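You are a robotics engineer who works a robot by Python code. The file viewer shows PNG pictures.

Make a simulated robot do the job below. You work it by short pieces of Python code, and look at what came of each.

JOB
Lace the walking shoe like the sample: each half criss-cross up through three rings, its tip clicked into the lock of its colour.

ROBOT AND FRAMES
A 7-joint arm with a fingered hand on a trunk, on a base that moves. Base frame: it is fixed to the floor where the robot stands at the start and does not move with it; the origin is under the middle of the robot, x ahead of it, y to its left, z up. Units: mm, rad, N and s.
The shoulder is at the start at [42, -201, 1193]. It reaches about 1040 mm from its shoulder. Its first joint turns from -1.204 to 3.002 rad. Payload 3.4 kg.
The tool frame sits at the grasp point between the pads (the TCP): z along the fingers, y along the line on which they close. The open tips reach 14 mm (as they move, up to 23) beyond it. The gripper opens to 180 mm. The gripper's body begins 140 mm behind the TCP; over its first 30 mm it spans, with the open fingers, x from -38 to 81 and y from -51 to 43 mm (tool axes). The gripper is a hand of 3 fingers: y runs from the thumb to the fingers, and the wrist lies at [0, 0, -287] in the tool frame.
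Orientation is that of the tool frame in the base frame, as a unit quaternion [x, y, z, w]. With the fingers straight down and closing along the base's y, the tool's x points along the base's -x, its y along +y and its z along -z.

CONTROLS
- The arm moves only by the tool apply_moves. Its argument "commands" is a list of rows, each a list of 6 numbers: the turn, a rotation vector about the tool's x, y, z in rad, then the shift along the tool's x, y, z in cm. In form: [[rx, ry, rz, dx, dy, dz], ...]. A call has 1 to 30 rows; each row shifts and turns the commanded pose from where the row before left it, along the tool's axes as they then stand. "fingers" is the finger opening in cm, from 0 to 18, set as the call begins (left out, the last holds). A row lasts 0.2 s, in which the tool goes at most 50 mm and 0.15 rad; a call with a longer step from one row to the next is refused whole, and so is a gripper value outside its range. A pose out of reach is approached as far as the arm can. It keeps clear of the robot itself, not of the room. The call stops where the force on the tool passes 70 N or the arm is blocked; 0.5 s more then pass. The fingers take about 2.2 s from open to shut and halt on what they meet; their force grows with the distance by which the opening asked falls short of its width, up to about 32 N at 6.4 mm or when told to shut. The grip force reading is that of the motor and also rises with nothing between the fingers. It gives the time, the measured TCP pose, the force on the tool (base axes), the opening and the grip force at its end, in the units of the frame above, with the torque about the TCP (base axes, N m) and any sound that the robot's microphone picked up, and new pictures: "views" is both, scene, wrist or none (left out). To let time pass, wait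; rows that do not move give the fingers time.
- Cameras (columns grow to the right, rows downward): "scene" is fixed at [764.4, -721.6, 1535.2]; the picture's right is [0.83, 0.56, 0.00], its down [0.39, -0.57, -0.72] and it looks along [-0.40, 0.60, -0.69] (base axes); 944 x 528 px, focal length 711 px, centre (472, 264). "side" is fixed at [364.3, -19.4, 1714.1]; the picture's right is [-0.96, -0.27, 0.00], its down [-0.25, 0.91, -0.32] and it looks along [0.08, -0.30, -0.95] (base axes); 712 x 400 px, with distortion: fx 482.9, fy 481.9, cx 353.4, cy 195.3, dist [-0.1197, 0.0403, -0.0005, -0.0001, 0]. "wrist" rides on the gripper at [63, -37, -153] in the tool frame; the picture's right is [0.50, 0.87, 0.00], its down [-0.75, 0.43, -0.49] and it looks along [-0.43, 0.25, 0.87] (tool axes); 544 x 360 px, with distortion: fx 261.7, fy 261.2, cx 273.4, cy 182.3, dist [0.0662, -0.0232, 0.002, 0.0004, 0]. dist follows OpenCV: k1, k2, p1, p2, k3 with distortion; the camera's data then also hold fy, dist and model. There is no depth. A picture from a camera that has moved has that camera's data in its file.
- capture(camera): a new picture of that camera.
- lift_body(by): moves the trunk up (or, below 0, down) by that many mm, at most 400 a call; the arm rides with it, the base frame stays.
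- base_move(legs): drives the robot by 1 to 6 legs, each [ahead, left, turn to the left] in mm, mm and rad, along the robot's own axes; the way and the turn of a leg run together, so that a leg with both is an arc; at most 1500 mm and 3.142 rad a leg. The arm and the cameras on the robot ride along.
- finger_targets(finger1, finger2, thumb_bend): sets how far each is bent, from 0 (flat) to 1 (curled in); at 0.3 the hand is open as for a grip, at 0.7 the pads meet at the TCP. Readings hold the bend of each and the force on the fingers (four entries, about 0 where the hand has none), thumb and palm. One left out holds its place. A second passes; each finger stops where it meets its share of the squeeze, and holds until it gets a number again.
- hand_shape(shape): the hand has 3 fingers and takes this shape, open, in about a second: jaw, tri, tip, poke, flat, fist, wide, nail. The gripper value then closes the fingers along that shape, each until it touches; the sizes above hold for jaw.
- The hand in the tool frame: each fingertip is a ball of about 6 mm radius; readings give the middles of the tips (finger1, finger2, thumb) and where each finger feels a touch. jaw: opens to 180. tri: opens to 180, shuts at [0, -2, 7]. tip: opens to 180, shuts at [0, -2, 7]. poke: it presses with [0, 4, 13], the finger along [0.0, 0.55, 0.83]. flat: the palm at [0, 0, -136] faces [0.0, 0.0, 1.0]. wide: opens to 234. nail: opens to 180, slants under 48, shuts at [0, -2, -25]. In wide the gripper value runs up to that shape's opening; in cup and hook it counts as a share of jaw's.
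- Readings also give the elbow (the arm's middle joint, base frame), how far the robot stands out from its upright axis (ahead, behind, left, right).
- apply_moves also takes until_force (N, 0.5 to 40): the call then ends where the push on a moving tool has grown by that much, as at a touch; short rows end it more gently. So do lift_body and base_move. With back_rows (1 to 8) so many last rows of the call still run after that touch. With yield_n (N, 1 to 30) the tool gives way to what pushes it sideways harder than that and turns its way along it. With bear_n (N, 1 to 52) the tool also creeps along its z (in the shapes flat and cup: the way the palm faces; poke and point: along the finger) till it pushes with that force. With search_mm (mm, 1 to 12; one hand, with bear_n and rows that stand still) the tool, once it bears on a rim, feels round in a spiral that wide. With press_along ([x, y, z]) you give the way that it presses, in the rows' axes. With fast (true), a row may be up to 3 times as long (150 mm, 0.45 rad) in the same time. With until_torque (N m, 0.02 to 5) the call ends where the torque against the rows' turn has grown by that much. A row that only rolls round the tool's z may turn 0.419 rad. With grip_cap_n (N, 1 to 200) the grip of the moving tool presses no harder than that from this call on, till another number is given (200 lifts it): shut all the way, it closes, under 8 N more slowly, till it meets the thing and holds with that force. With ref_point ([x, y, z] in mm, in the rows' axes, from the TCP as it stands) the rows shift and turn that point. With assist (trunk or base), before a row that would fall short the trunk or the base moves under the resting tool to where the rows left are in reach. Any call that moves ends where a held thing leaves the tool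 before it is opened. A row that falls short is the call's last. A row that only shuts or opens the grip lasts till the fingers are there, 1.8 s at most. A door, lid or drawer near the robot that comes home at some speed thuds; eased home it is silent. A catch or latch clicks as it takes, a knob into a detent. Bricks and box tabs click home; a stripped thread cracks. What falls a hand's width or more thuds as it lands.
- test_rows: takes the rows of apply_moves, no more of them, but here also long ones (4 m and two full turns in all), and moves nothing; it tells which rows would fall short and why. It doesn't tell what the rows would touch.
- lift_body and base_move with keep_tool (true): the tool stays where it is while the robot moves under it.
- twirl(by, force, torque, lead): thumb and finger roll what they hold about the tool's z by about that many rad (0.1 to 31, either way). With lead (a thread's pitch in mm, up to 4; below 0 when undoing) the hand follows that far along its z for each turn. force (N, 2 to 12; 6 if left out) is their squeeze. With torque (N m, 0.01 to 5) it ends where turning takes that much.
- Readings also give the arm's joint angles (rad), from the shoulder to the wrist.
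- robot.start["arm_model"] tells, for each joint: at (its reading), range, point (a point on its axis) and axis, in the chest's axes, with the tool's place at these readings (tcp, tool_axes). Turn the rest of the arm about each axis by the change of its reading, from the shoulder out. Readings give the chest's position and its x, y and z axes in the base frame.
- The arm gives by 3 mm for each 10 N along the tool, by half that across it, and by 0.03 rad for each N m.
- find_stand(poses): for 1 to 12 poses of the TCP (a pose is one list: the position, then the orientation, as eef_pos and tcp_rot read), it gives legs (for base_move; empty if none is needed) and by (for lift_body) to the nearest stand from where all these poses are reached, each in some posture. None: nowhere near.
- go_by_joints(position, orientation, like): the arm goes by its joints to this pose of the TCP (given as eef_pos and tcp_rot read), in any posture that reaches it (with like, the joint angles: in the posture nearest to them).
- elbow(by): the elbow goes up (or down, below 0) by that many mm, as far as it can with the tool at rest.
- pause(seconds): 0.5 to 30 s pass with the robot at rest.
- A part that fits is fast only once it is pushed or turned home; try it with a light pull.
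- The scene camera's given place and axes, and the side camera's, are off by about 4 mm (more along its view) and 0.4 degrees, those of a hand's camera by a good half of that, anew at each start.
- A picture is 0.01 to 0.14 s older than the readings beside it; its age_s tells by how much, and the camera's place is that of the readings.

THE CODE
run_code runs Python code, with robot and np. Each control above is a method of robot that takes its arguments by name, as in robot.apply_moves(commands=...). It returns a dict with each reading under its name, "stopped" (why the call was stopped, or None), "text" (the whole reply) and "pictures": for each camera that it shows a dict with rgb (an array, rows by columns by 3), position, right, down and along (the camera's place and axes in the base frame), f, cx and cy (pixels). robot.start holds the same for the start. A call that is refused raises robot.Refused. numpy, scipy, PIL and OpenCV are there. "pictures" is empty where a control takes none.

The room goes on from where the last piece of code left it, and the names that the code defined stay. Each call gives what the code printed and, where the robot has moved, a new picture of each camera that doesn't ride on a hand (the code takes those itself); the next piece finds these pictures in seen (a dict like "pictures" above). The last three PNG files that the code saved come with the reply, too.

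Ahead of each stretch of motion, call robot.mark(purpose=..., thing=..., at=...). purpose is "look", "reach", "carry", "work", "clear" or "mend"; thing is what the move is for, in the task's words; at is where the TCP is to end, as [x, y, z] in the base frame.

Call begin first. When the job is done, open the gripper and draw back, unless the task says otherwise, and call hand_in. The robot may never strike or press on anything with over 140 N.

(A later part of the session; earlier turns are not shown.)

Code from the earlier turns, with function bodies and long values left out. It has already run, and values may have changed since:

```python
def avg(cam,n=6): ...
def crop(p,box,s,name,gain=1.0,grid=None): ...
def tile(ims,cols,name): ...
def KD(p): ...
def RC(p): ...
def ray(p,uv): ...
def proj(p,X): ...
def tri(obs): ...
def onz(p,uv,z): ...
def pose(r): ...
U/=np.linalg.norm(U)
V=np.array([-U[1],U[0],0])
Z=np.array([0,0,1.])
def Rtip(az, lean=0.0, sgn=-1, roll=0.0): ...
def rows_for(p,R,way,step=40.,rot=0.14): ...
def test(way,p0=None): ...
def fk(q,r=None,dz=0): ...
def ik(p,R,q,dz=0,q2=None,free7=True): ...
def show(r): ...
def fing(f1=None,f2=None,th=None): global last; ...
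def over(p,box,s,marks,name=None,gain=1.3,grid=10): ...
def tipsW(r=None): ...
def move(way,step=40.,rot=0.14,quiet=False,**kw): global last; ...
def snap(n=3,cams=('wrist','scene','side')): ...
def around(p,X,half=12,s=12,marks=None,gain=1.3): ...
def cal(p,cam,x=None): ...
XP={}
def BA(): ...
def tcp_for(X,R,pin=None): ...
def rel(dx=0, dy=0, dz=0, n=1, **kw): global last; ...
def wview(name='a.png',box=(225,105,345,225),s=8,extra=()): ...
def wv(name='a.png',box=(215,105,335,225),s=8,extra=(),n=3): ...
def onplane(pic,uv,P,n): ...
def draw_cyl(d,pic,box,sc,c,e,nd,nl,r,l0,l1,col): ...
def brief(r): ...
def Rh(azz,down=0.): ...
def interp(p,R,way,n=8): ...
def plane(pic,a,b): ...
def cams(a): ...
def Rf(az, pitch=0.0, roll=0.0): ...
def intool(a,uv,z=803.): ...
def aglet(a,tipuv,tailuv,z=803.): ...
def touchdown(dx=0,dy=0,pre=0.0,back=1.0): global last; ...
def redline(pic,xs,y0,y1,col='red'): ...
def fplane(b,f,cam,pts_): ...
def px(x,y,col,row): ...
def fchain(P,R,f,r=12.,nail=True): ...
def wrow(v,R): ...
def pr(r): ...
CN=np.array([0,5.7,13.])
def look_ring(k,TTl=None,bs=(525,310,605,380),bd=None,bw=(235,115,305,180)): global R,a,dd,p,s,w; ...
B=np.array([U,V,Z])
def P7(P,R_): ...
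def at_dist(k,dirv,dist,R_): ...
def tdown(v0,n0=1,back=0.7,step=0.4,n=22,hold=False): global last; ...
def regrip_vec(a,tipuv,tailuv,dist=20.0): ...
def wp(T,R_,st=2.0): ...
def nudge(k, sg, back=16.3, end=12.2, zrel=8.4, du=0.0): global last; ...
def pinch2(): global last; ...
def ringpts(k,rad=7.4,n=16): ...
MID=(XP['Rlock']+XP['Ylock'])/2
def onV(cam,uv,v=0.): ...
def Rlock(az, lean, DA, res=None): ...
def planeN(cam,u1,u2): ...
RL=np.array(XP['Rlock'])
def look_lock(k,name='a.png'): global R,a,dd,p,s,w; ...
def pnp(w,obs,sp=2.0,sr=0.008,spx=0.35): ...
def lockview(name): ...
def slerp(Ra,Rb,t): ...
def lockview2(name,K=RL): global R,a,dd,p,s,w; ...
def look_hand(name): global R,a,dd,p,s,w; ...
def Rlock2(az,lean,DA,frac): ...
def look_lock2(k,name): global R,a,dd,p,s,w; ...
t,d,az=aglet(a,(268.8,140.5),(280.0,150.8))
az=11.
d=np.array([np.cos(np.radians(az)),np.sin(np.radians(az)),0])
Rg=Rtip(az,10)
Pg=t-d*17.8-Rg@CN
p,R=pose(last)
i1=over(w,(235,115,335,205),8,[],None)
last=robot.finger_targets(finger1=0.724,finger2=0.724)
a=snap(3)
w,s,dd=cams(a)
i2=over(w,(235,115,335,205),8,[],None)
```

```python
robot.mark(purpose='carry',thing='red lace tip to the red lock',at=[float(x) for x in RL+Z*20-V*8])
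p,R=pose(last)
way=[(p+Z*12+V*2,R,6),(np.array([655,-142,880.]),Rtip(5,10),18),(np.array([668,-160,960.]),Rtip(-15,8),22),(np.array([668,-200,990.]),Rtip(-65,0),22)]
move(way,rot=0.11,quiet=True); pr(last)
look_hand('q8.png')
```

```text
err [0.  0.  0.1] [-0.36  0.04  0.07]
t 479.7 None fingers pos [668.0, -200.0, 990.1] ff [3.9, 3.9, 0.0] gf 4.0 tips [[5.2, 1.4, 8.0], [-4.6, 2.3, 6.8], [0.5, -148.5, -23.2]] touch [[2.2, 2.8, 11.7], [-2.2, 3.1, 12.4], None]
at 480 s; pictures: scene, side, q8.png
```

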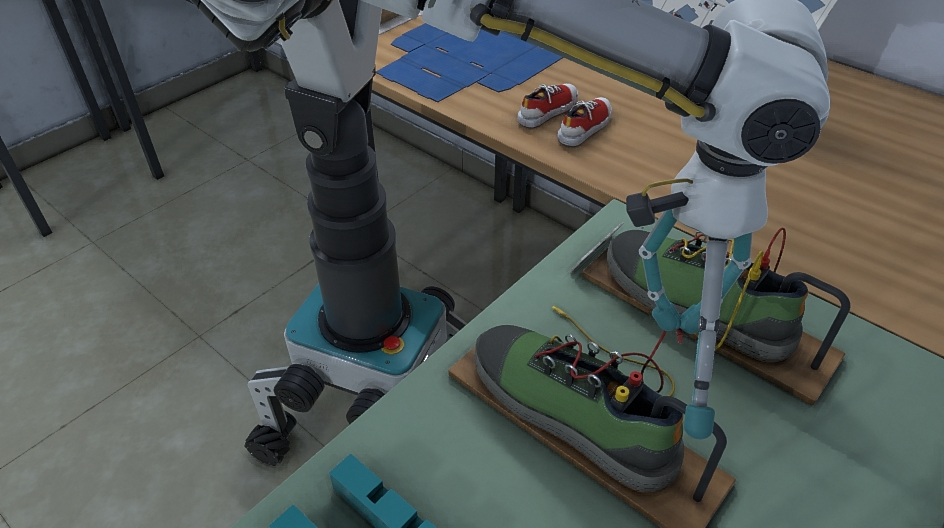

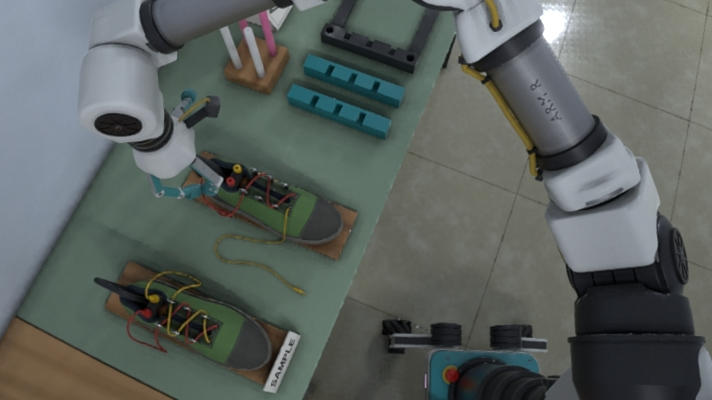

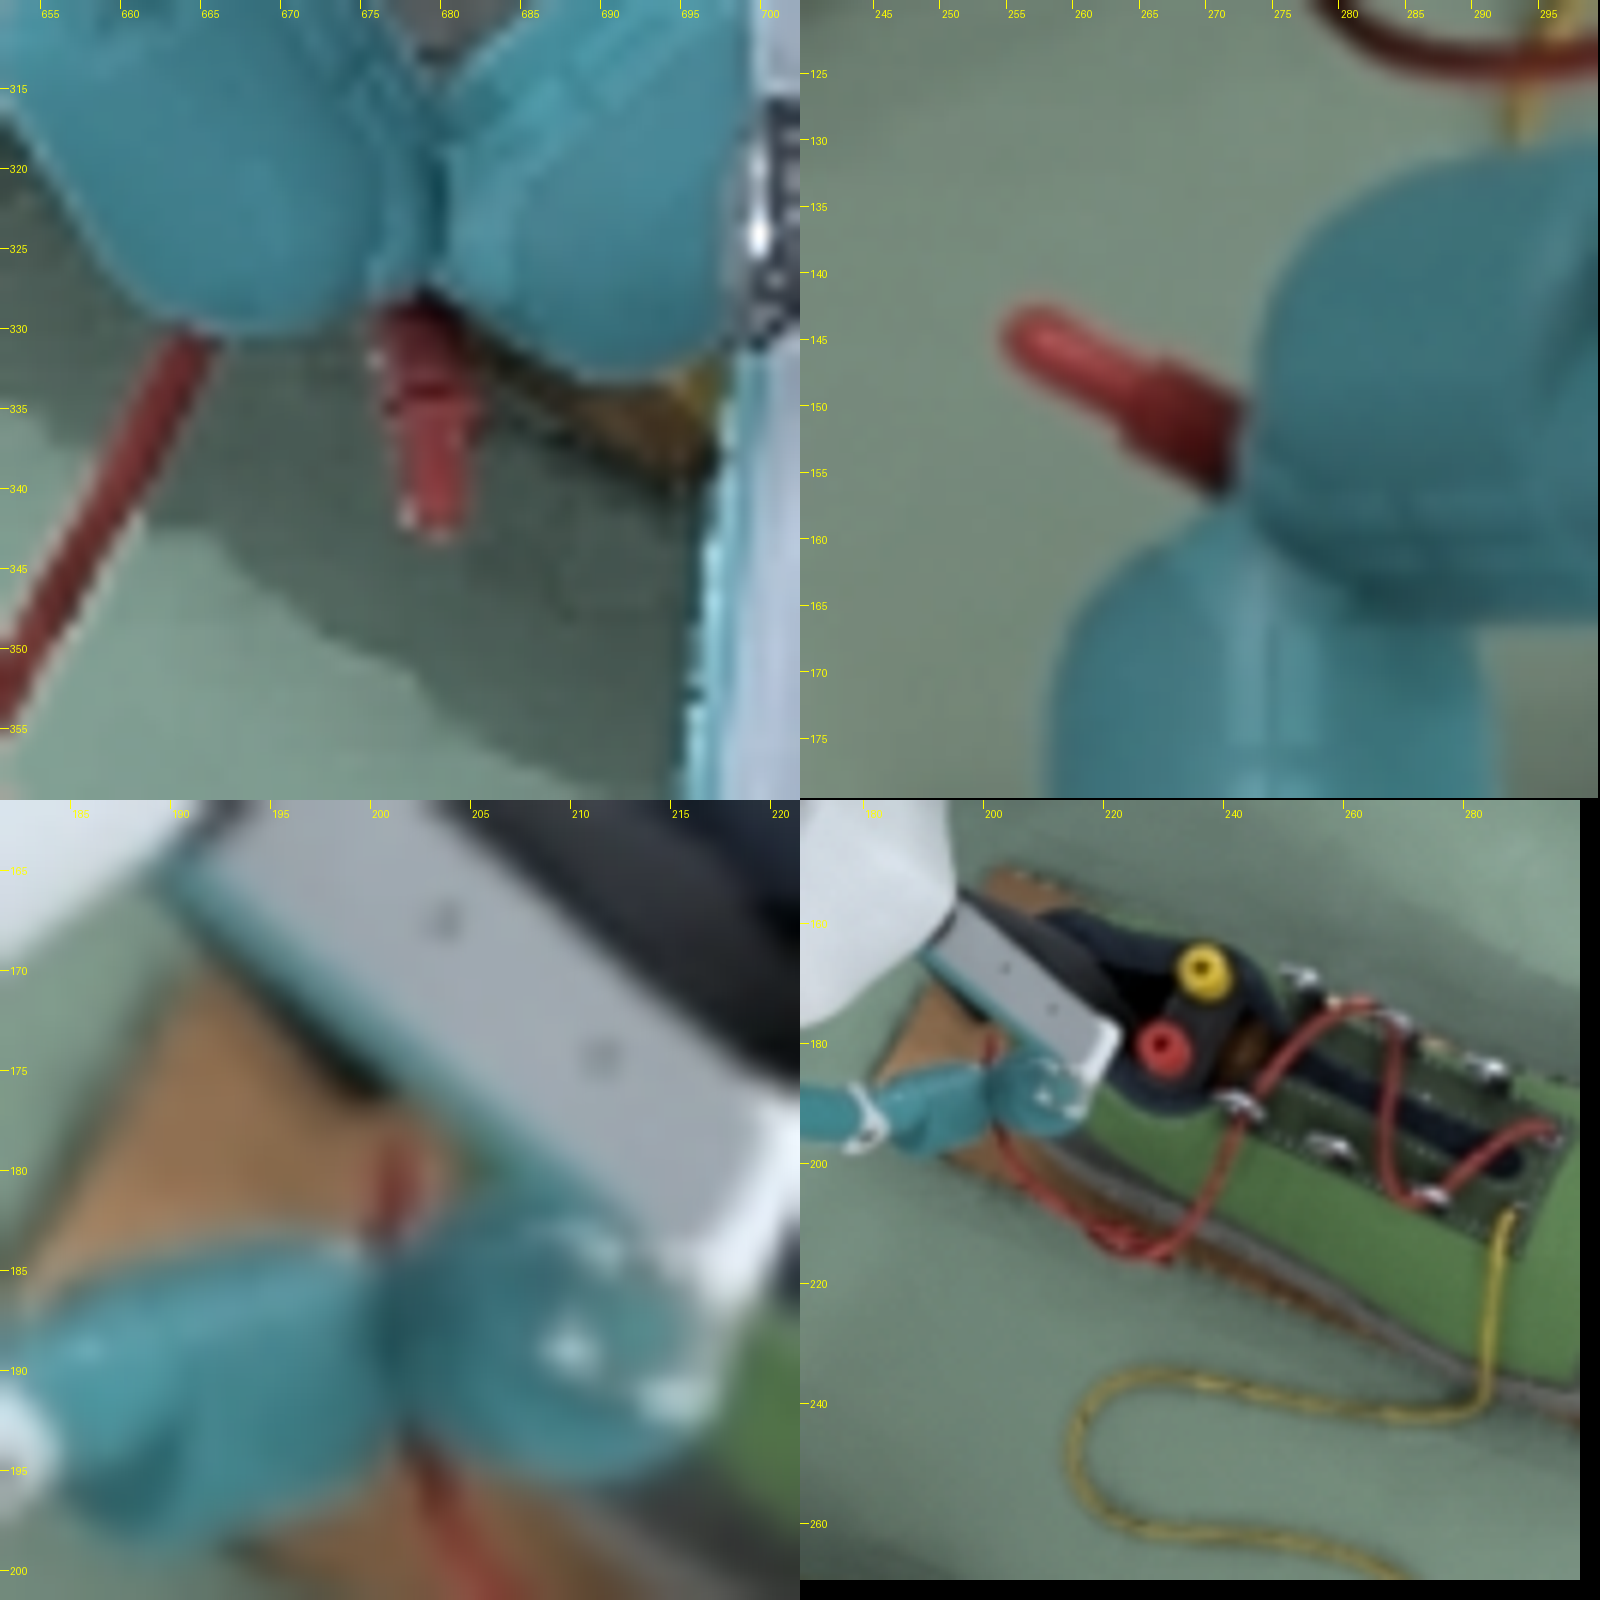

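```python
Xt,res=tri([(w,(257.3,145.0)),(s,(679.8,341.2))]); t1=R.T@(Xt-p); print('tipball',t1,res)
Xt3,res=tri([(w,(257.3,145.0)),(s,(679.8,341.2)),(dd,(201.3,179.3))]); print('tipball3',R.T@(Xt3-p),res)
Xs,res=tri([(w,(265.3,149.7)),(s,(679.4,335.2))]); t2=R.T@(Xs-p); print('shoulder',t2,res)
dA=np.cross(planeN(w,(257.3,145.0),(272.0,153.3)),planeN(s,(679.8,341.2),(678.6,329.5))); dA=R.T@dA/np.linalg.norm(dA); dA*=-np.sign(dA[1]); print(dA)
c_=np.array([0,3.0,13.2]); print((t1-c_)/np.linalg.norm(t1-c_),np.linalg.norm(t1-c_))
tile([crop(a['scene'],(600,310,700,410),9,None,1.5,10),crop(a['wrist'],(250,40,400,190),6,None,1.4,10)],2,'q9.png'); robot.capture(camera='wrist');
```

```text
tipball [ -1.13 -13.52  16.7 ] [array([-0.21,  0.62]), array([-0.45,  0.1 ])]
tipball3 [ -1.14 -13.64  16.5 ] [array([-0.38,  0.67]), array([-0.39,  0.06]), array([0.09, 0.03])]
shoulder [-0.58 -7.42 14.49] [array([-0.2,  0.6]), array([-0.43,  0.1 ])]
[-0.17 -0.84  0.52]
[-0.07 -0.98  0.21] 16.929738991690503
at 480 s; pictures: q9.png
```

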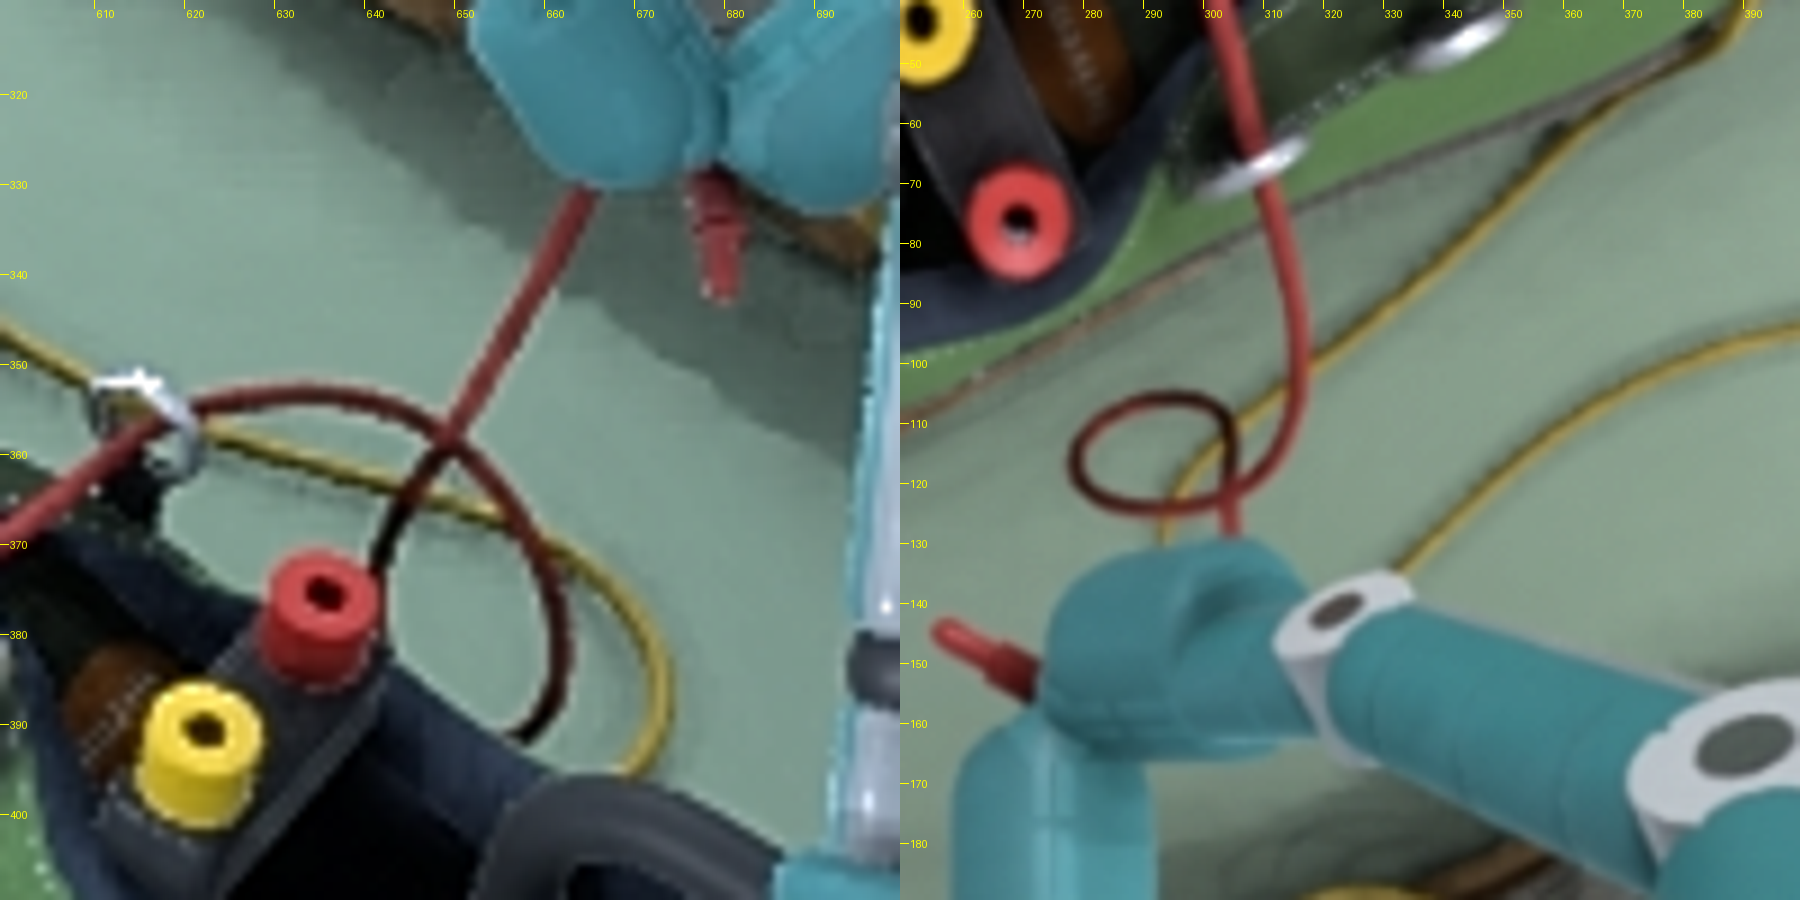

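```python
DA=np.array([-0.08,-0.95,0.29]); DA/=np.linalg.norm(DA); TB=np.array([-1.1,-13.6,16.6]); TT=TB+2*DA
for az_,ln,fr in ((-104,-66,0.5),(-106,-68,0.5),(-108,-67,0.8)):
    Rk=Rlock2(az_,ln,DA,fr); dW=Rk@DA; Pk=RL-Z*3-Rk@TB
    print(az_,ln,fr,'aglet',B@dW,round(np.degrees(np.arccos(-dW[2]))),'thumb',B@(Pk+Rk@np.array([0,-148.5,-23])-MID),'wrist',Pk+Rk@np.array([0,0,-287]),'barrel2',B@(Pk+Rk@np.array([-20,12,-6])-MID),'ball',B@(Pk+Rk@np.array([-5,1.5,6.3])-RL))
```

```text
-104 -66 0.5 aglet [ 0.03 -0.13 -0.99] 7 thumb [ -16.46  -76.84 -109.89] wrist [ 585.3  -502.26 1056.43] barrel2 [18.78  0.27 28.9 ] ball [ 4.19 -3.8  14.81]
-106 -68 0.5 aglet [ 0.03 -0.09 -1.  ] 6 thumb [ -19.1   -72.45 -113.  ] wrist [ 574.45 -504.24 1046.87] barrel2 [18.13 -1.49 28.53] ball [ 3.95 -4.56 14.69]
-108 -67 0.8 aglet [-0.   -0.11 -0.99] 6 thumb [ -24.96  -73.12 -111.29] wrist [ 569.09 -500.46 1051.53] barrel2 [18.48 -1.71 28.22] ball [ 4.28 -4.48 14.63]
at 480 s; pictures: none, as the robot has not moved
```

```python
last=robot.finger_targets(thumb_bend=0.04); pr(last)
TH=np.array(last['fingertips'][2])
Rk=Rlock2(-104,-66,DA,0.7); dW=Rk@DA; Pk=RL-Z*3-Rk@TB
print('aglet',B@dW,'thumb',B@(Pk+Rk@TH-MID),'wrist',Pk+Rk@np.array([0,0,-287]))
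thv=B@(Pk+Rk@TH-MID); assert thv[1]<-60 and thv[2]>-107
Rm=slerp(Rtip(-95,-10),Rk,0.42)
way=[(RL+Z*45+V*12-Rm@TB,Rm,20),(RL+Z*18-dW*3-Rk@TB,Rk,12),(RL-dW*7-Rk@TB,Rk,4)]
test([(x[0],x[1]) for x in way]+[(Pk,Rk)])
move(way,rot=0.1,quiet=True); pr(last); print(last['joint angles'])
look_lock2('Rlock','r1.png')
def landmarks(name,box=(200,20,340,180),sc=9):
    mk=[]
    for k in ('R1','R2','R3','L1','L2','L3'): mk+= [(m[0],0.15,m[2]) for m in ringpts(k)]; print(k,proj(w,XP[k]))
    for k in ('Rlock','Ylock'): mk.append((XP[k],0.2,(0,255,255))); print(k,proj(w,XP[k]))
    w2=dict(w); w2['rgb']=np.clip(w['rgb']*1.5,0,255)
    over(w2,box,sc,mk,name)
landmarks('r2.png',sc=10)
```

```text
t 480.5 None fingers pos [668.1, -200.0, 989.9] ff [3.1, 3.1, 0.1] gf 3.3 tips [[5.2, 1.4, 8.0], [-4.6, 2.3, 6.8], [0.3, -140.6, -17.2]] touch [[2.1, 3.2, 11.7], [-2.5, 2.1, 12.2], None]
aglet [ 0.01 -0.12 -0.99] thumb [ -17.17  -68.18 -104.92] wrist [ 587.44 -502.79 1056.34]
every row is in reach
fingertips at the last pose, as now bent (base frame): [[641.0, -238.0, 939.0], [650.0, -241.0, 939.0], [620.0, -315.0, 819.0]]
  err [-0.59 -0.68  0.06] [0.37 0.19 0.22]
t 484.7 None fingers pos [643.9, -246.6, 949.8] ff [3.0, 3.1, 0.0] gf 3.2 tips [[5.2, 1.4, 8.0], [-4.6, 2.3, 6.8], [0.0, -138.9, -16.0]] touch [[2.2, 3.7, 12.4], [-2.6, 3.9, 12.0], None]
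[-0.937, 1.766, 0.384, 1.456, 0.052, 1.03, 1.148]
ball-lock [-0.68  0.24  7.06]
R1 [248.83 -47.93]
R2 [242.54  38.64]
R3 [235.73 104.14]
L1 [285.98 -19.92]
L2 [278.03  45.29]
L3 [268.53  96.27]
Rlock [247.93 138.03]
Ylock [227.39 147.47]
at 485 s; pictures: scene, side, r1.png, r2.png
```

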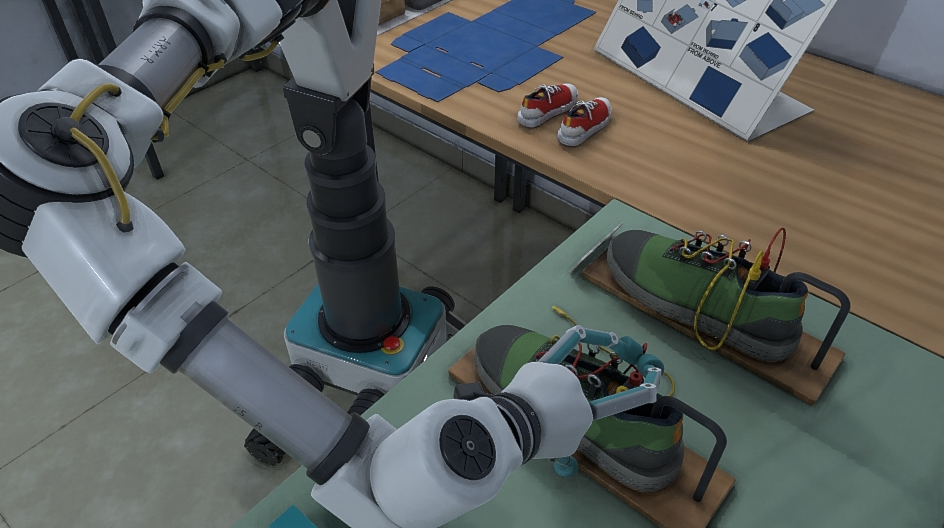

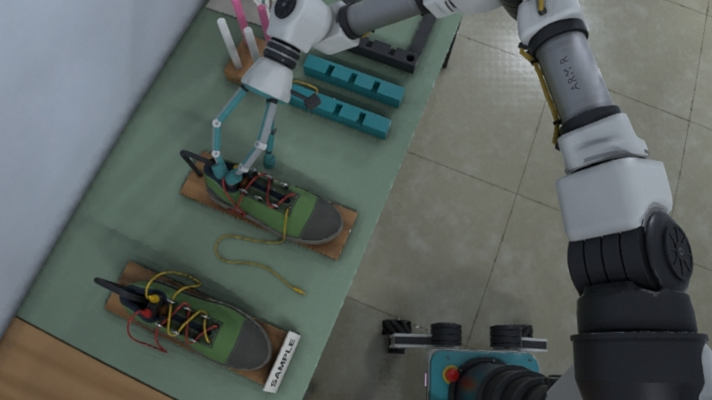

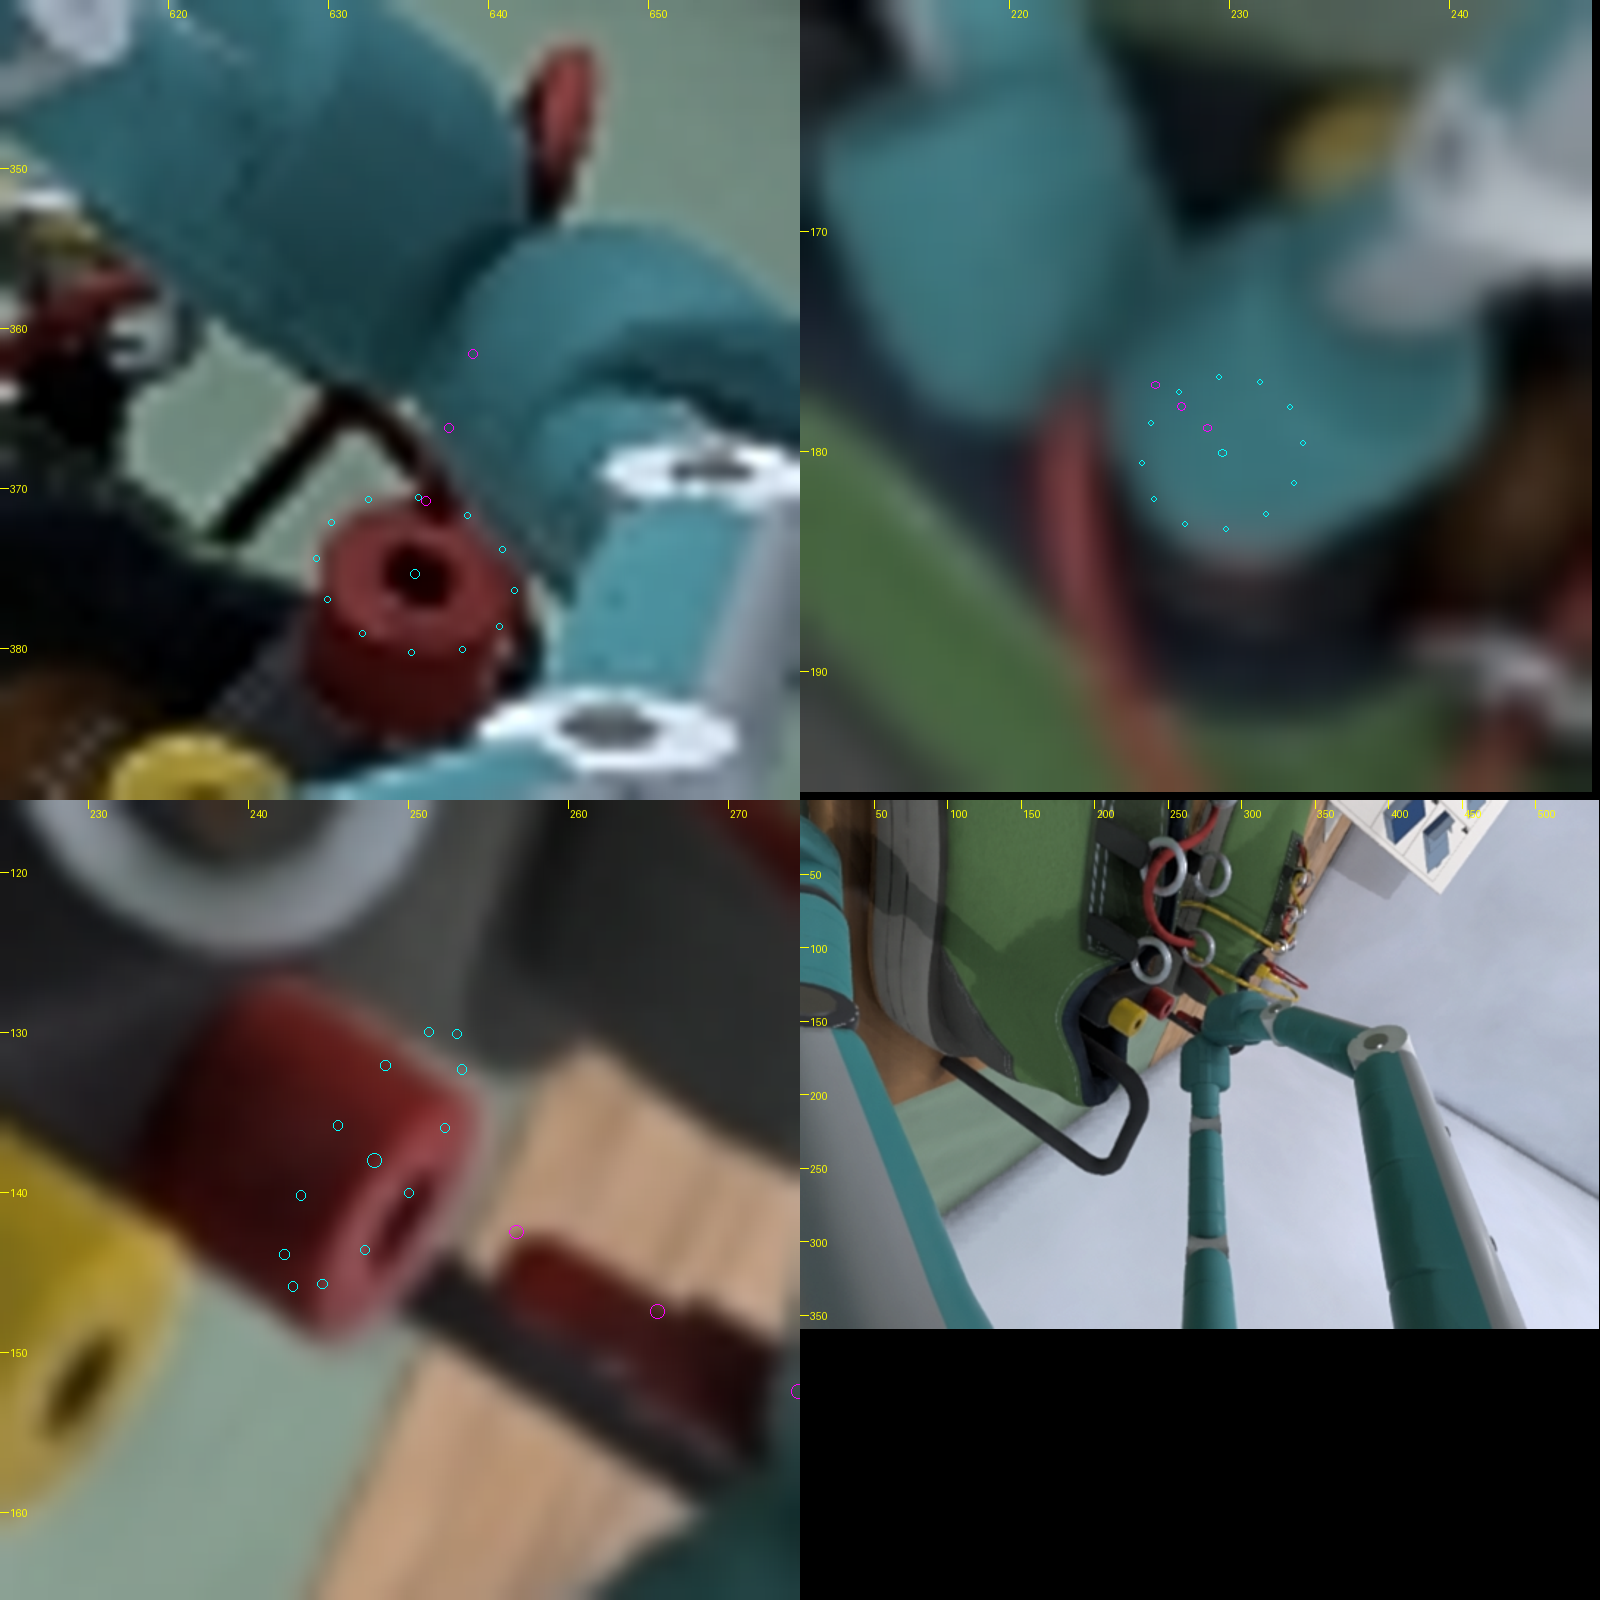

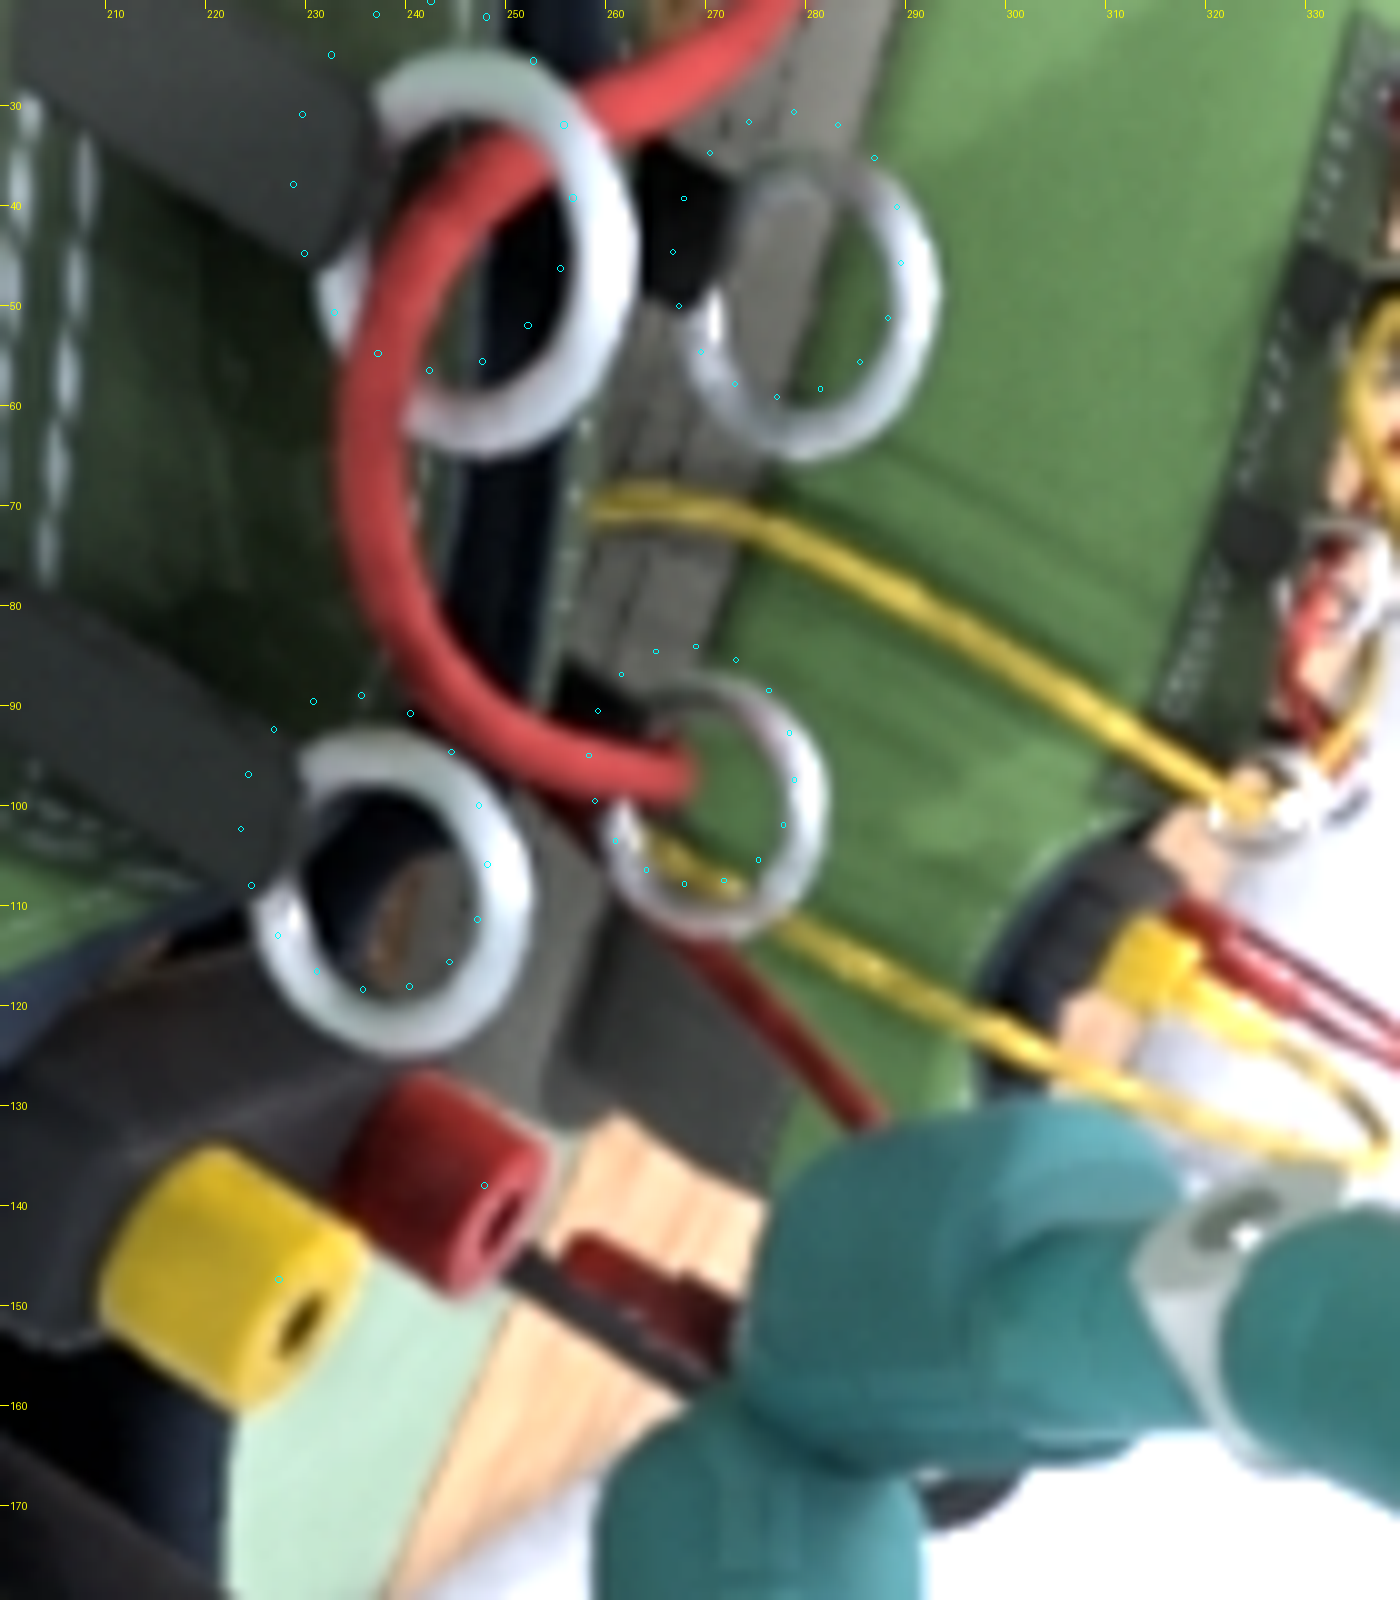

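```python
obs=dict(R3=(238.75,108.75),L3=(271.0,100.1),L2=(280.65,50.4),R2=(247.2,44.65),Rlock=(249.5,141.6),Ylock=(229.7,151.8))
c,Tf=pnp(w,obs)
tb=p+R@TB; o,v=ray(w,(258.5,145.7)); tb2=o+v*((tb-o)@v)
print('ball rel lock (nominal)',B@(tb2-RL),' (fitted)',B@(Tf(tb2)-RL),'ray',B@v, 'axis',B@(R@DA))
print(proj(s,Tf(tb2)),proj(s,RL))
for sc in ((637.3,370.5),(637.0,370.8),(637.8,370.3)):
    X,res=tri([(c,(258.5,145.7)),(s,sc)]); print(sc,B@(X-RL),res)
a3=snap(16,cams=('scene',)); crop(a3['scene'],(625,360,648,383),36,'r3.png',2.8,2);
```

```text
shift [-0.89 -0.67 -3.04] rot [ 0.03 -0.41  0.41] res [ 0.2  0.2 -0.2  0.4  0.2 -0.1 -0.4 -0.1  0.3  0.1  0.  -0.4]
ball rel lock (nominal) [0.65 0.22 9.14]  (fitted) [-1.02  0.17  6.86] ray [ 0.43  0.86 -0.27] axis [ 0.01 -0.12 -0.99]
[635.76 370.81] [635.44 375.4 ]
(637.3, 370.5) [-0.15  1.98  6.33] [array([ 0.04, -0.02]), array([0.01, 0.03])]
(637.0, 370.8) [-0.26  1.52  6.38] [array([-0.13,  0.05]), array([-0.02, -0.09])]
(637.8, 370.3) [0.11 2.62 6.18] [array([ 0.12, -0.05]), array([0.02, 0.09])]
at 485 s; pictures: r3.png
```

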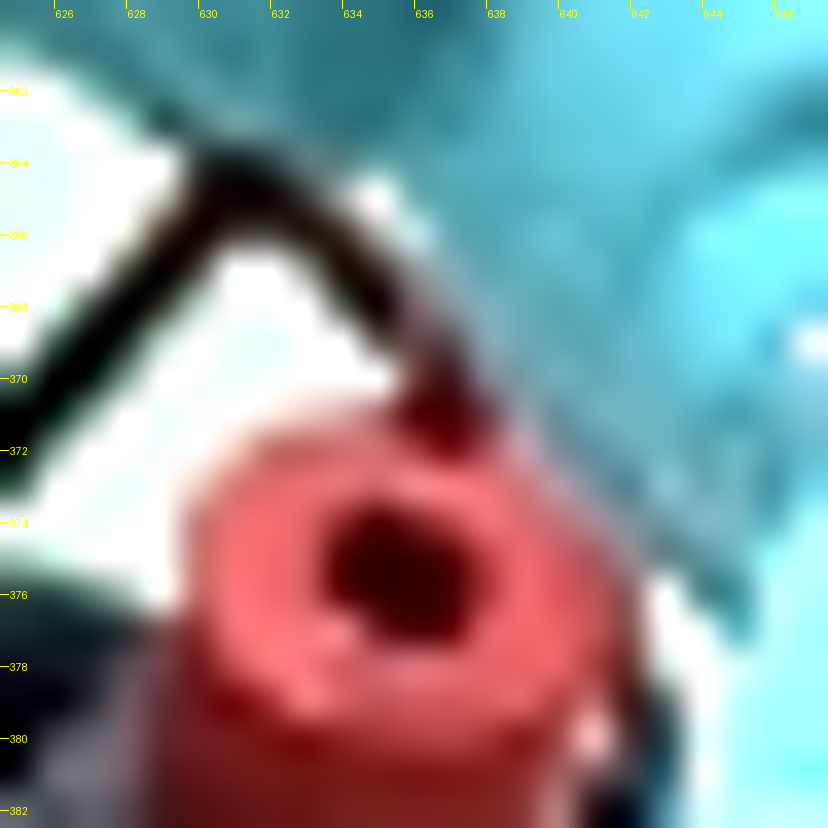

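```python
p,R=pose(last); P_a=p.copy()
last=robot.apply_moves(commands=[wrow((U*0.35-V*1.3-Z*3.6)/5,R)]*5,until_force=0.8); pr(last)
def mouth(name,K=RL):
    global a,w,s,dd,p,R
    a=snap(12); w,s,dd=cams(a); p,R=pose(last); print('moved',B@(p-P_a))
    us=proj(s,K).astype(int)
    tile([crop(a['scene'],(us[0]-12,us[1]-15,us[0]+12,us[1]+9),36,None,2.6,2),crop(a['wrist'],(238,126,282,170),19.6,None,2.2,5)],2,name)
mouth('r4.png')
```

```text
t 486.1 None fingers pos [644.1, -246.5, 946.2] ff [3.1, 3.2, 0.0] gf 3.3 tips [[5.2, 1.4, 8.0], [-4.6, 2.3, 6.8], [0.0, -138.9, -16.0]] touch [[2.2, 3.9, 12.0], [-1.6, 4.2, 12.0], None]
moved [ 0.19  0.12 -3.6 ]
at 486 s; pictures: scene, side, r4.png
```

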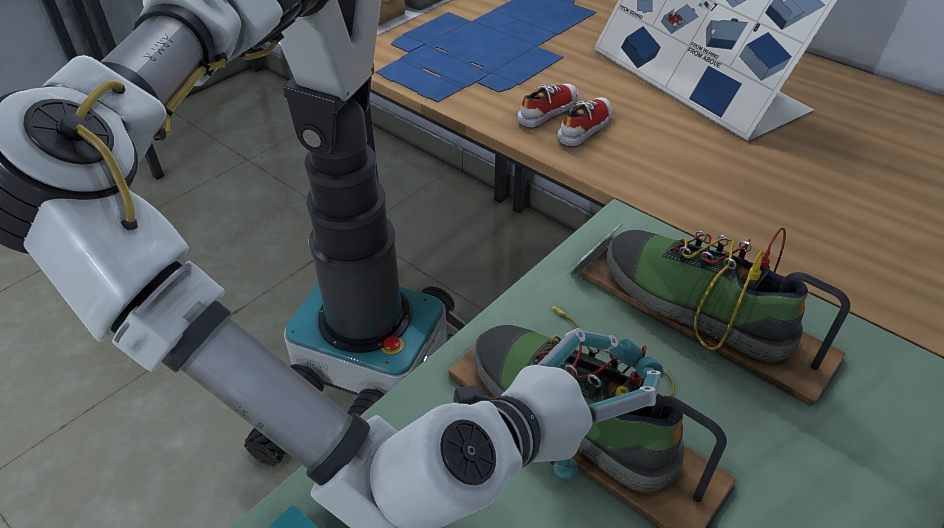

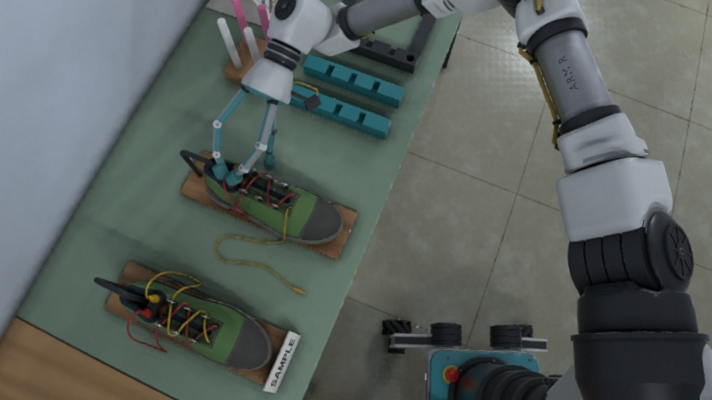

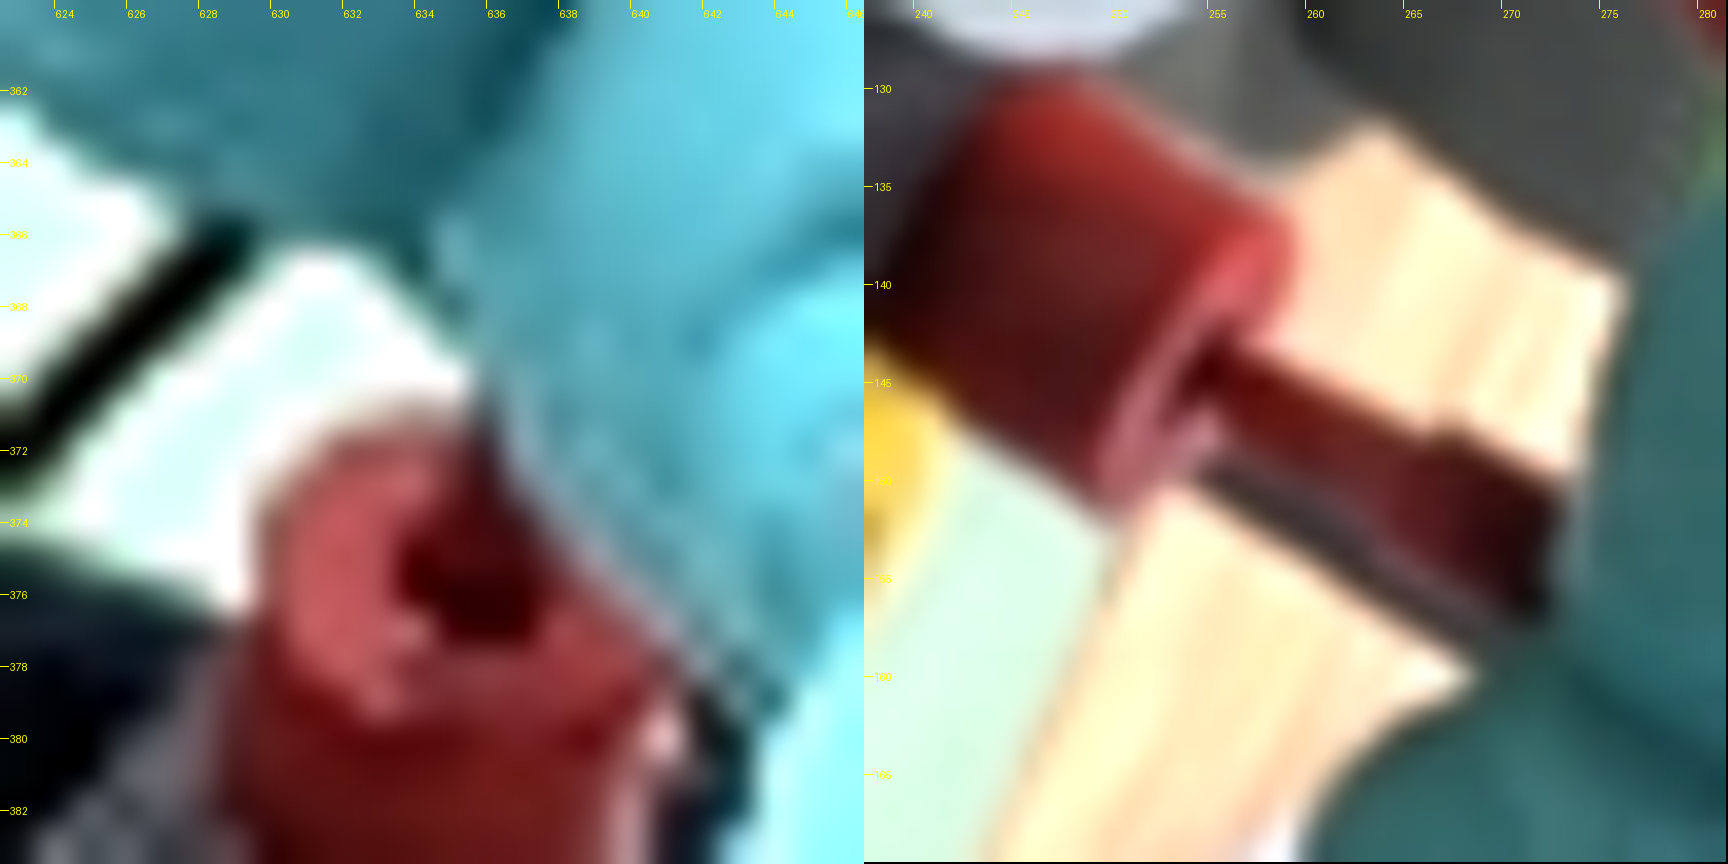

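```python
p,R=pose(last); P_a=p.copy()
last=robot.apply_moves(commands=[wrow(-Z*0.55+U*0.04-V*0.05,R)]*14,until_force=2.0); pr(last); print(B@np.array(last['force']),[l for l in last['text'].split('\n') if 'sound' in l or 'click' in l])
mouth('r5.png')
```

```text
t 488.9 stopped in row 11: the force on the tool changed by as much as was asked; the commanded pose now lies on the row's line, as far along as the tool got fingers pos [644.4, -247.4, 941.5] ff [3.1, 3.1, 0.0] gf 3.1 tips [[4.4, 2.8, 7.1], [-5.1, 3.3, 6.7], [0.0, -138.9, -16.0]] touch [[1.8, 5.2, 11.7], [-2.7, 4.9, 12.0], None]
[ 0.52 -0.14  0.7 ] []
moved [ 0.41 -0.86 -4.7 ]
at 489 s; pictures: scene, side, r5.png
```

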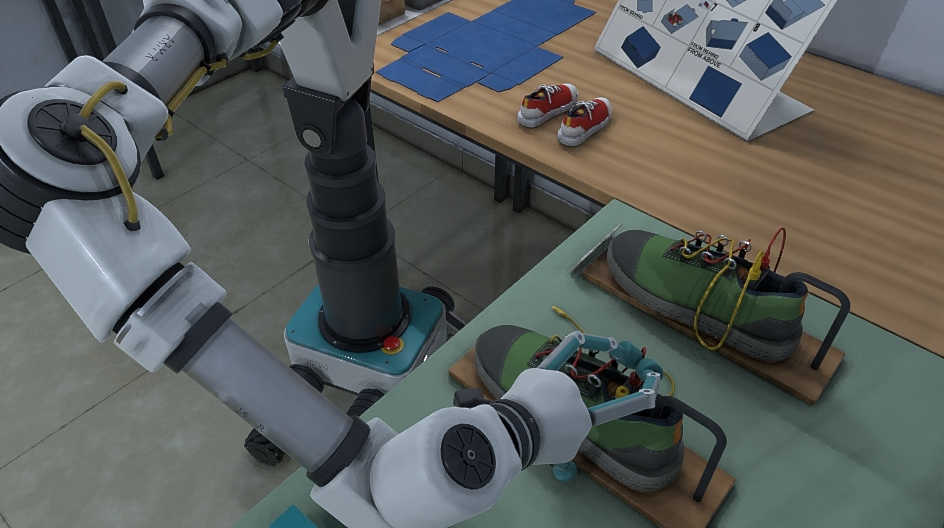

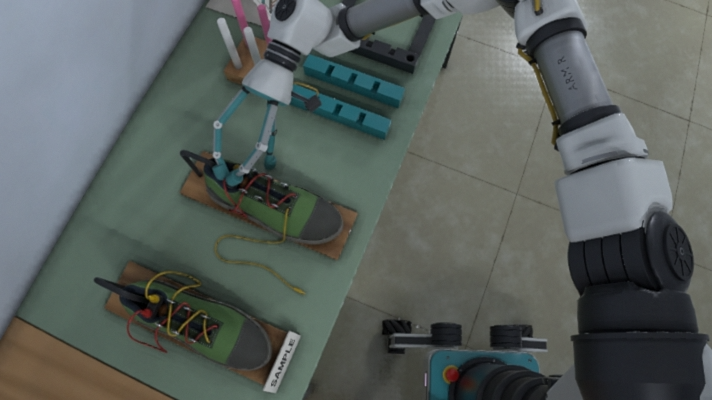

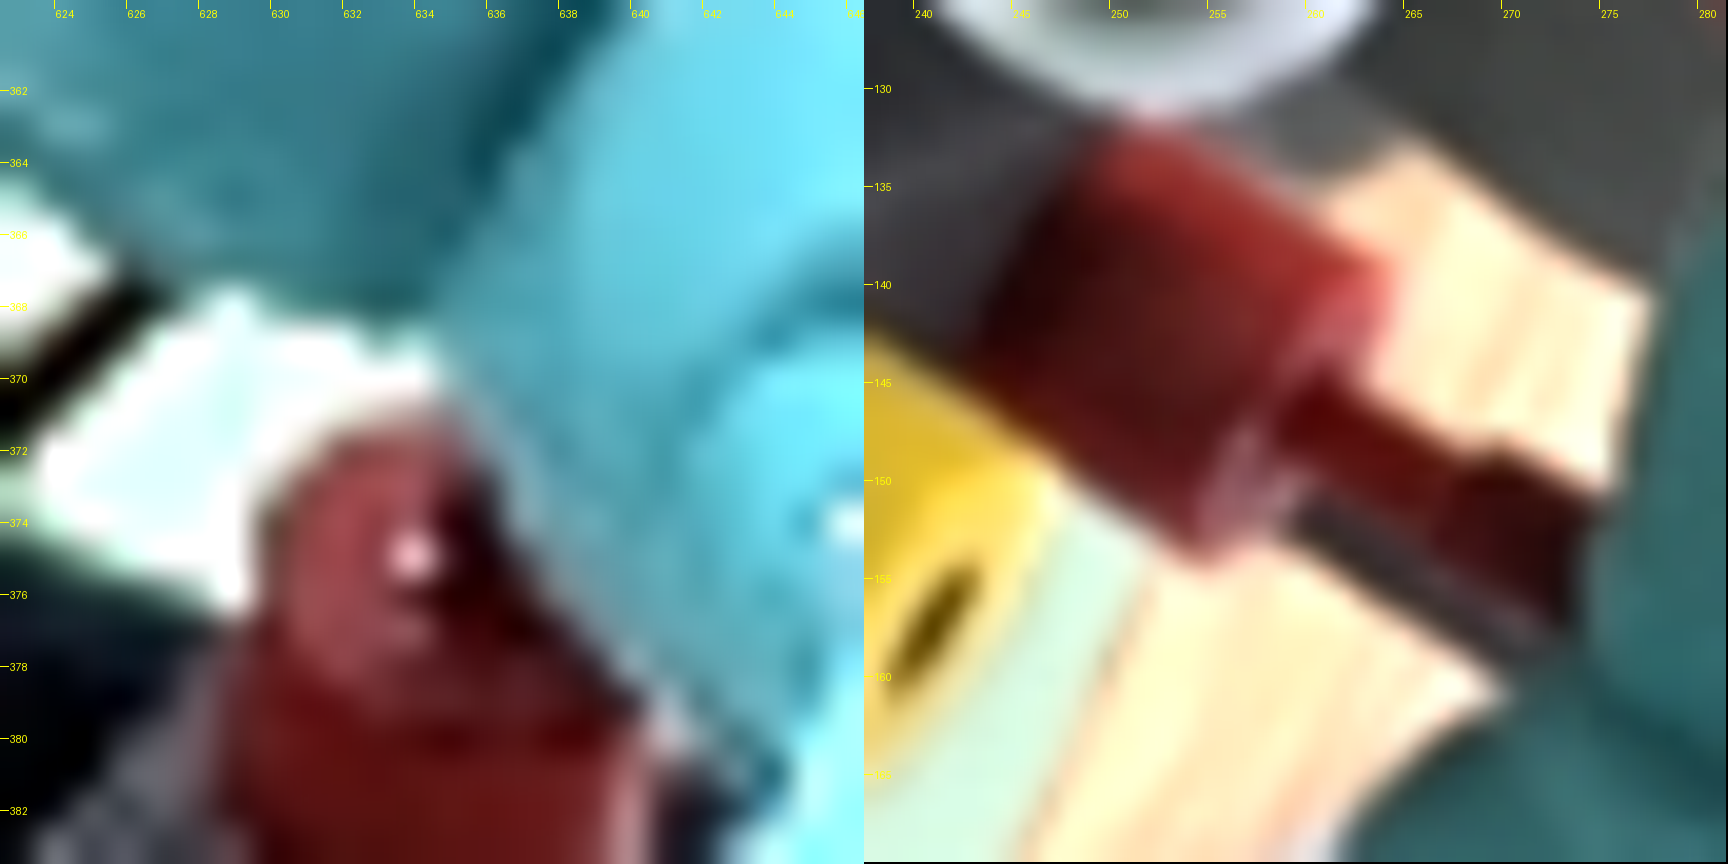

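```python
robot.mark(purpose='work',thing='press the red tip home into the red lock',at=[float(x) for x in p-Z*8])
p,R=pose(last); P_a=p.copy()
last=robot.apply_moves(commands=[wrow(-Z*0.5,R)]*2,grip_cap_n=8); pr(last); print(B@np.array(last['force']))
last=robot.finger_targets(finger1=0.733,finger2=0.733); pr(last); print(B@np.array(last['force']))
last=robot.apply_moves(commands=[wrow(-Z*0.55-V*0.03,R)]*6+[wrow(Z*0,R)]*2,until_force=4.5); pr(last); print(B@np.array(last['force']),last.get('mean force'),[l for l in last['text'].split('\n') if 'sound' in l or 'click' in l])
mouth('r6.png')
```

```text
t 489.8 None fingers pos [644.5, -247.8, 942.5] ff [3.4, 3.5, 0.0] gf 2.7 tips [[4.4, 2.8, 7.1], [-4.9, 3.4, 7.5], [-0.7, -133.4, -10.9]] touch [[2.3, 5.2, 11.8], [-1.6, 4.6, 12.1], None]
[ 0.21 -0.07  2.1 ]
t 490.7 None fingers pos [645.3, -246.8, 941.1] ff [4.0, 4.1, 0.1] gf 4.4 tips [[4.6, 1.8, 5.9], [-5.4, 2.5, 5.9], [-0.7, -133.4, -10.9]] touch [[2.1, 2.5, 12.3], [-2.3, 2.9, 12.4], None]
[-0.05  0.4   3.  ]
t 492.5 None fingers pos [645.1, -247.4, 941.3] ff [4.9, 4.9, 0.0] gf 4.6 tips [[4.3, 1.6, 6.3], [-5.4, 2.5, 5.9], [-0.7, -133.4, -10.9]] touch [[0.7, 4.1, 11.2], [-2.3, 3.7, 11.5], None]
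[-0.32  0.16  4.1 ] [0.84, 0.38, 4.67] []
moved [ 0.69  0.09 -0.2 ]
at 493 s; pictures: scene, side, r6.png
```

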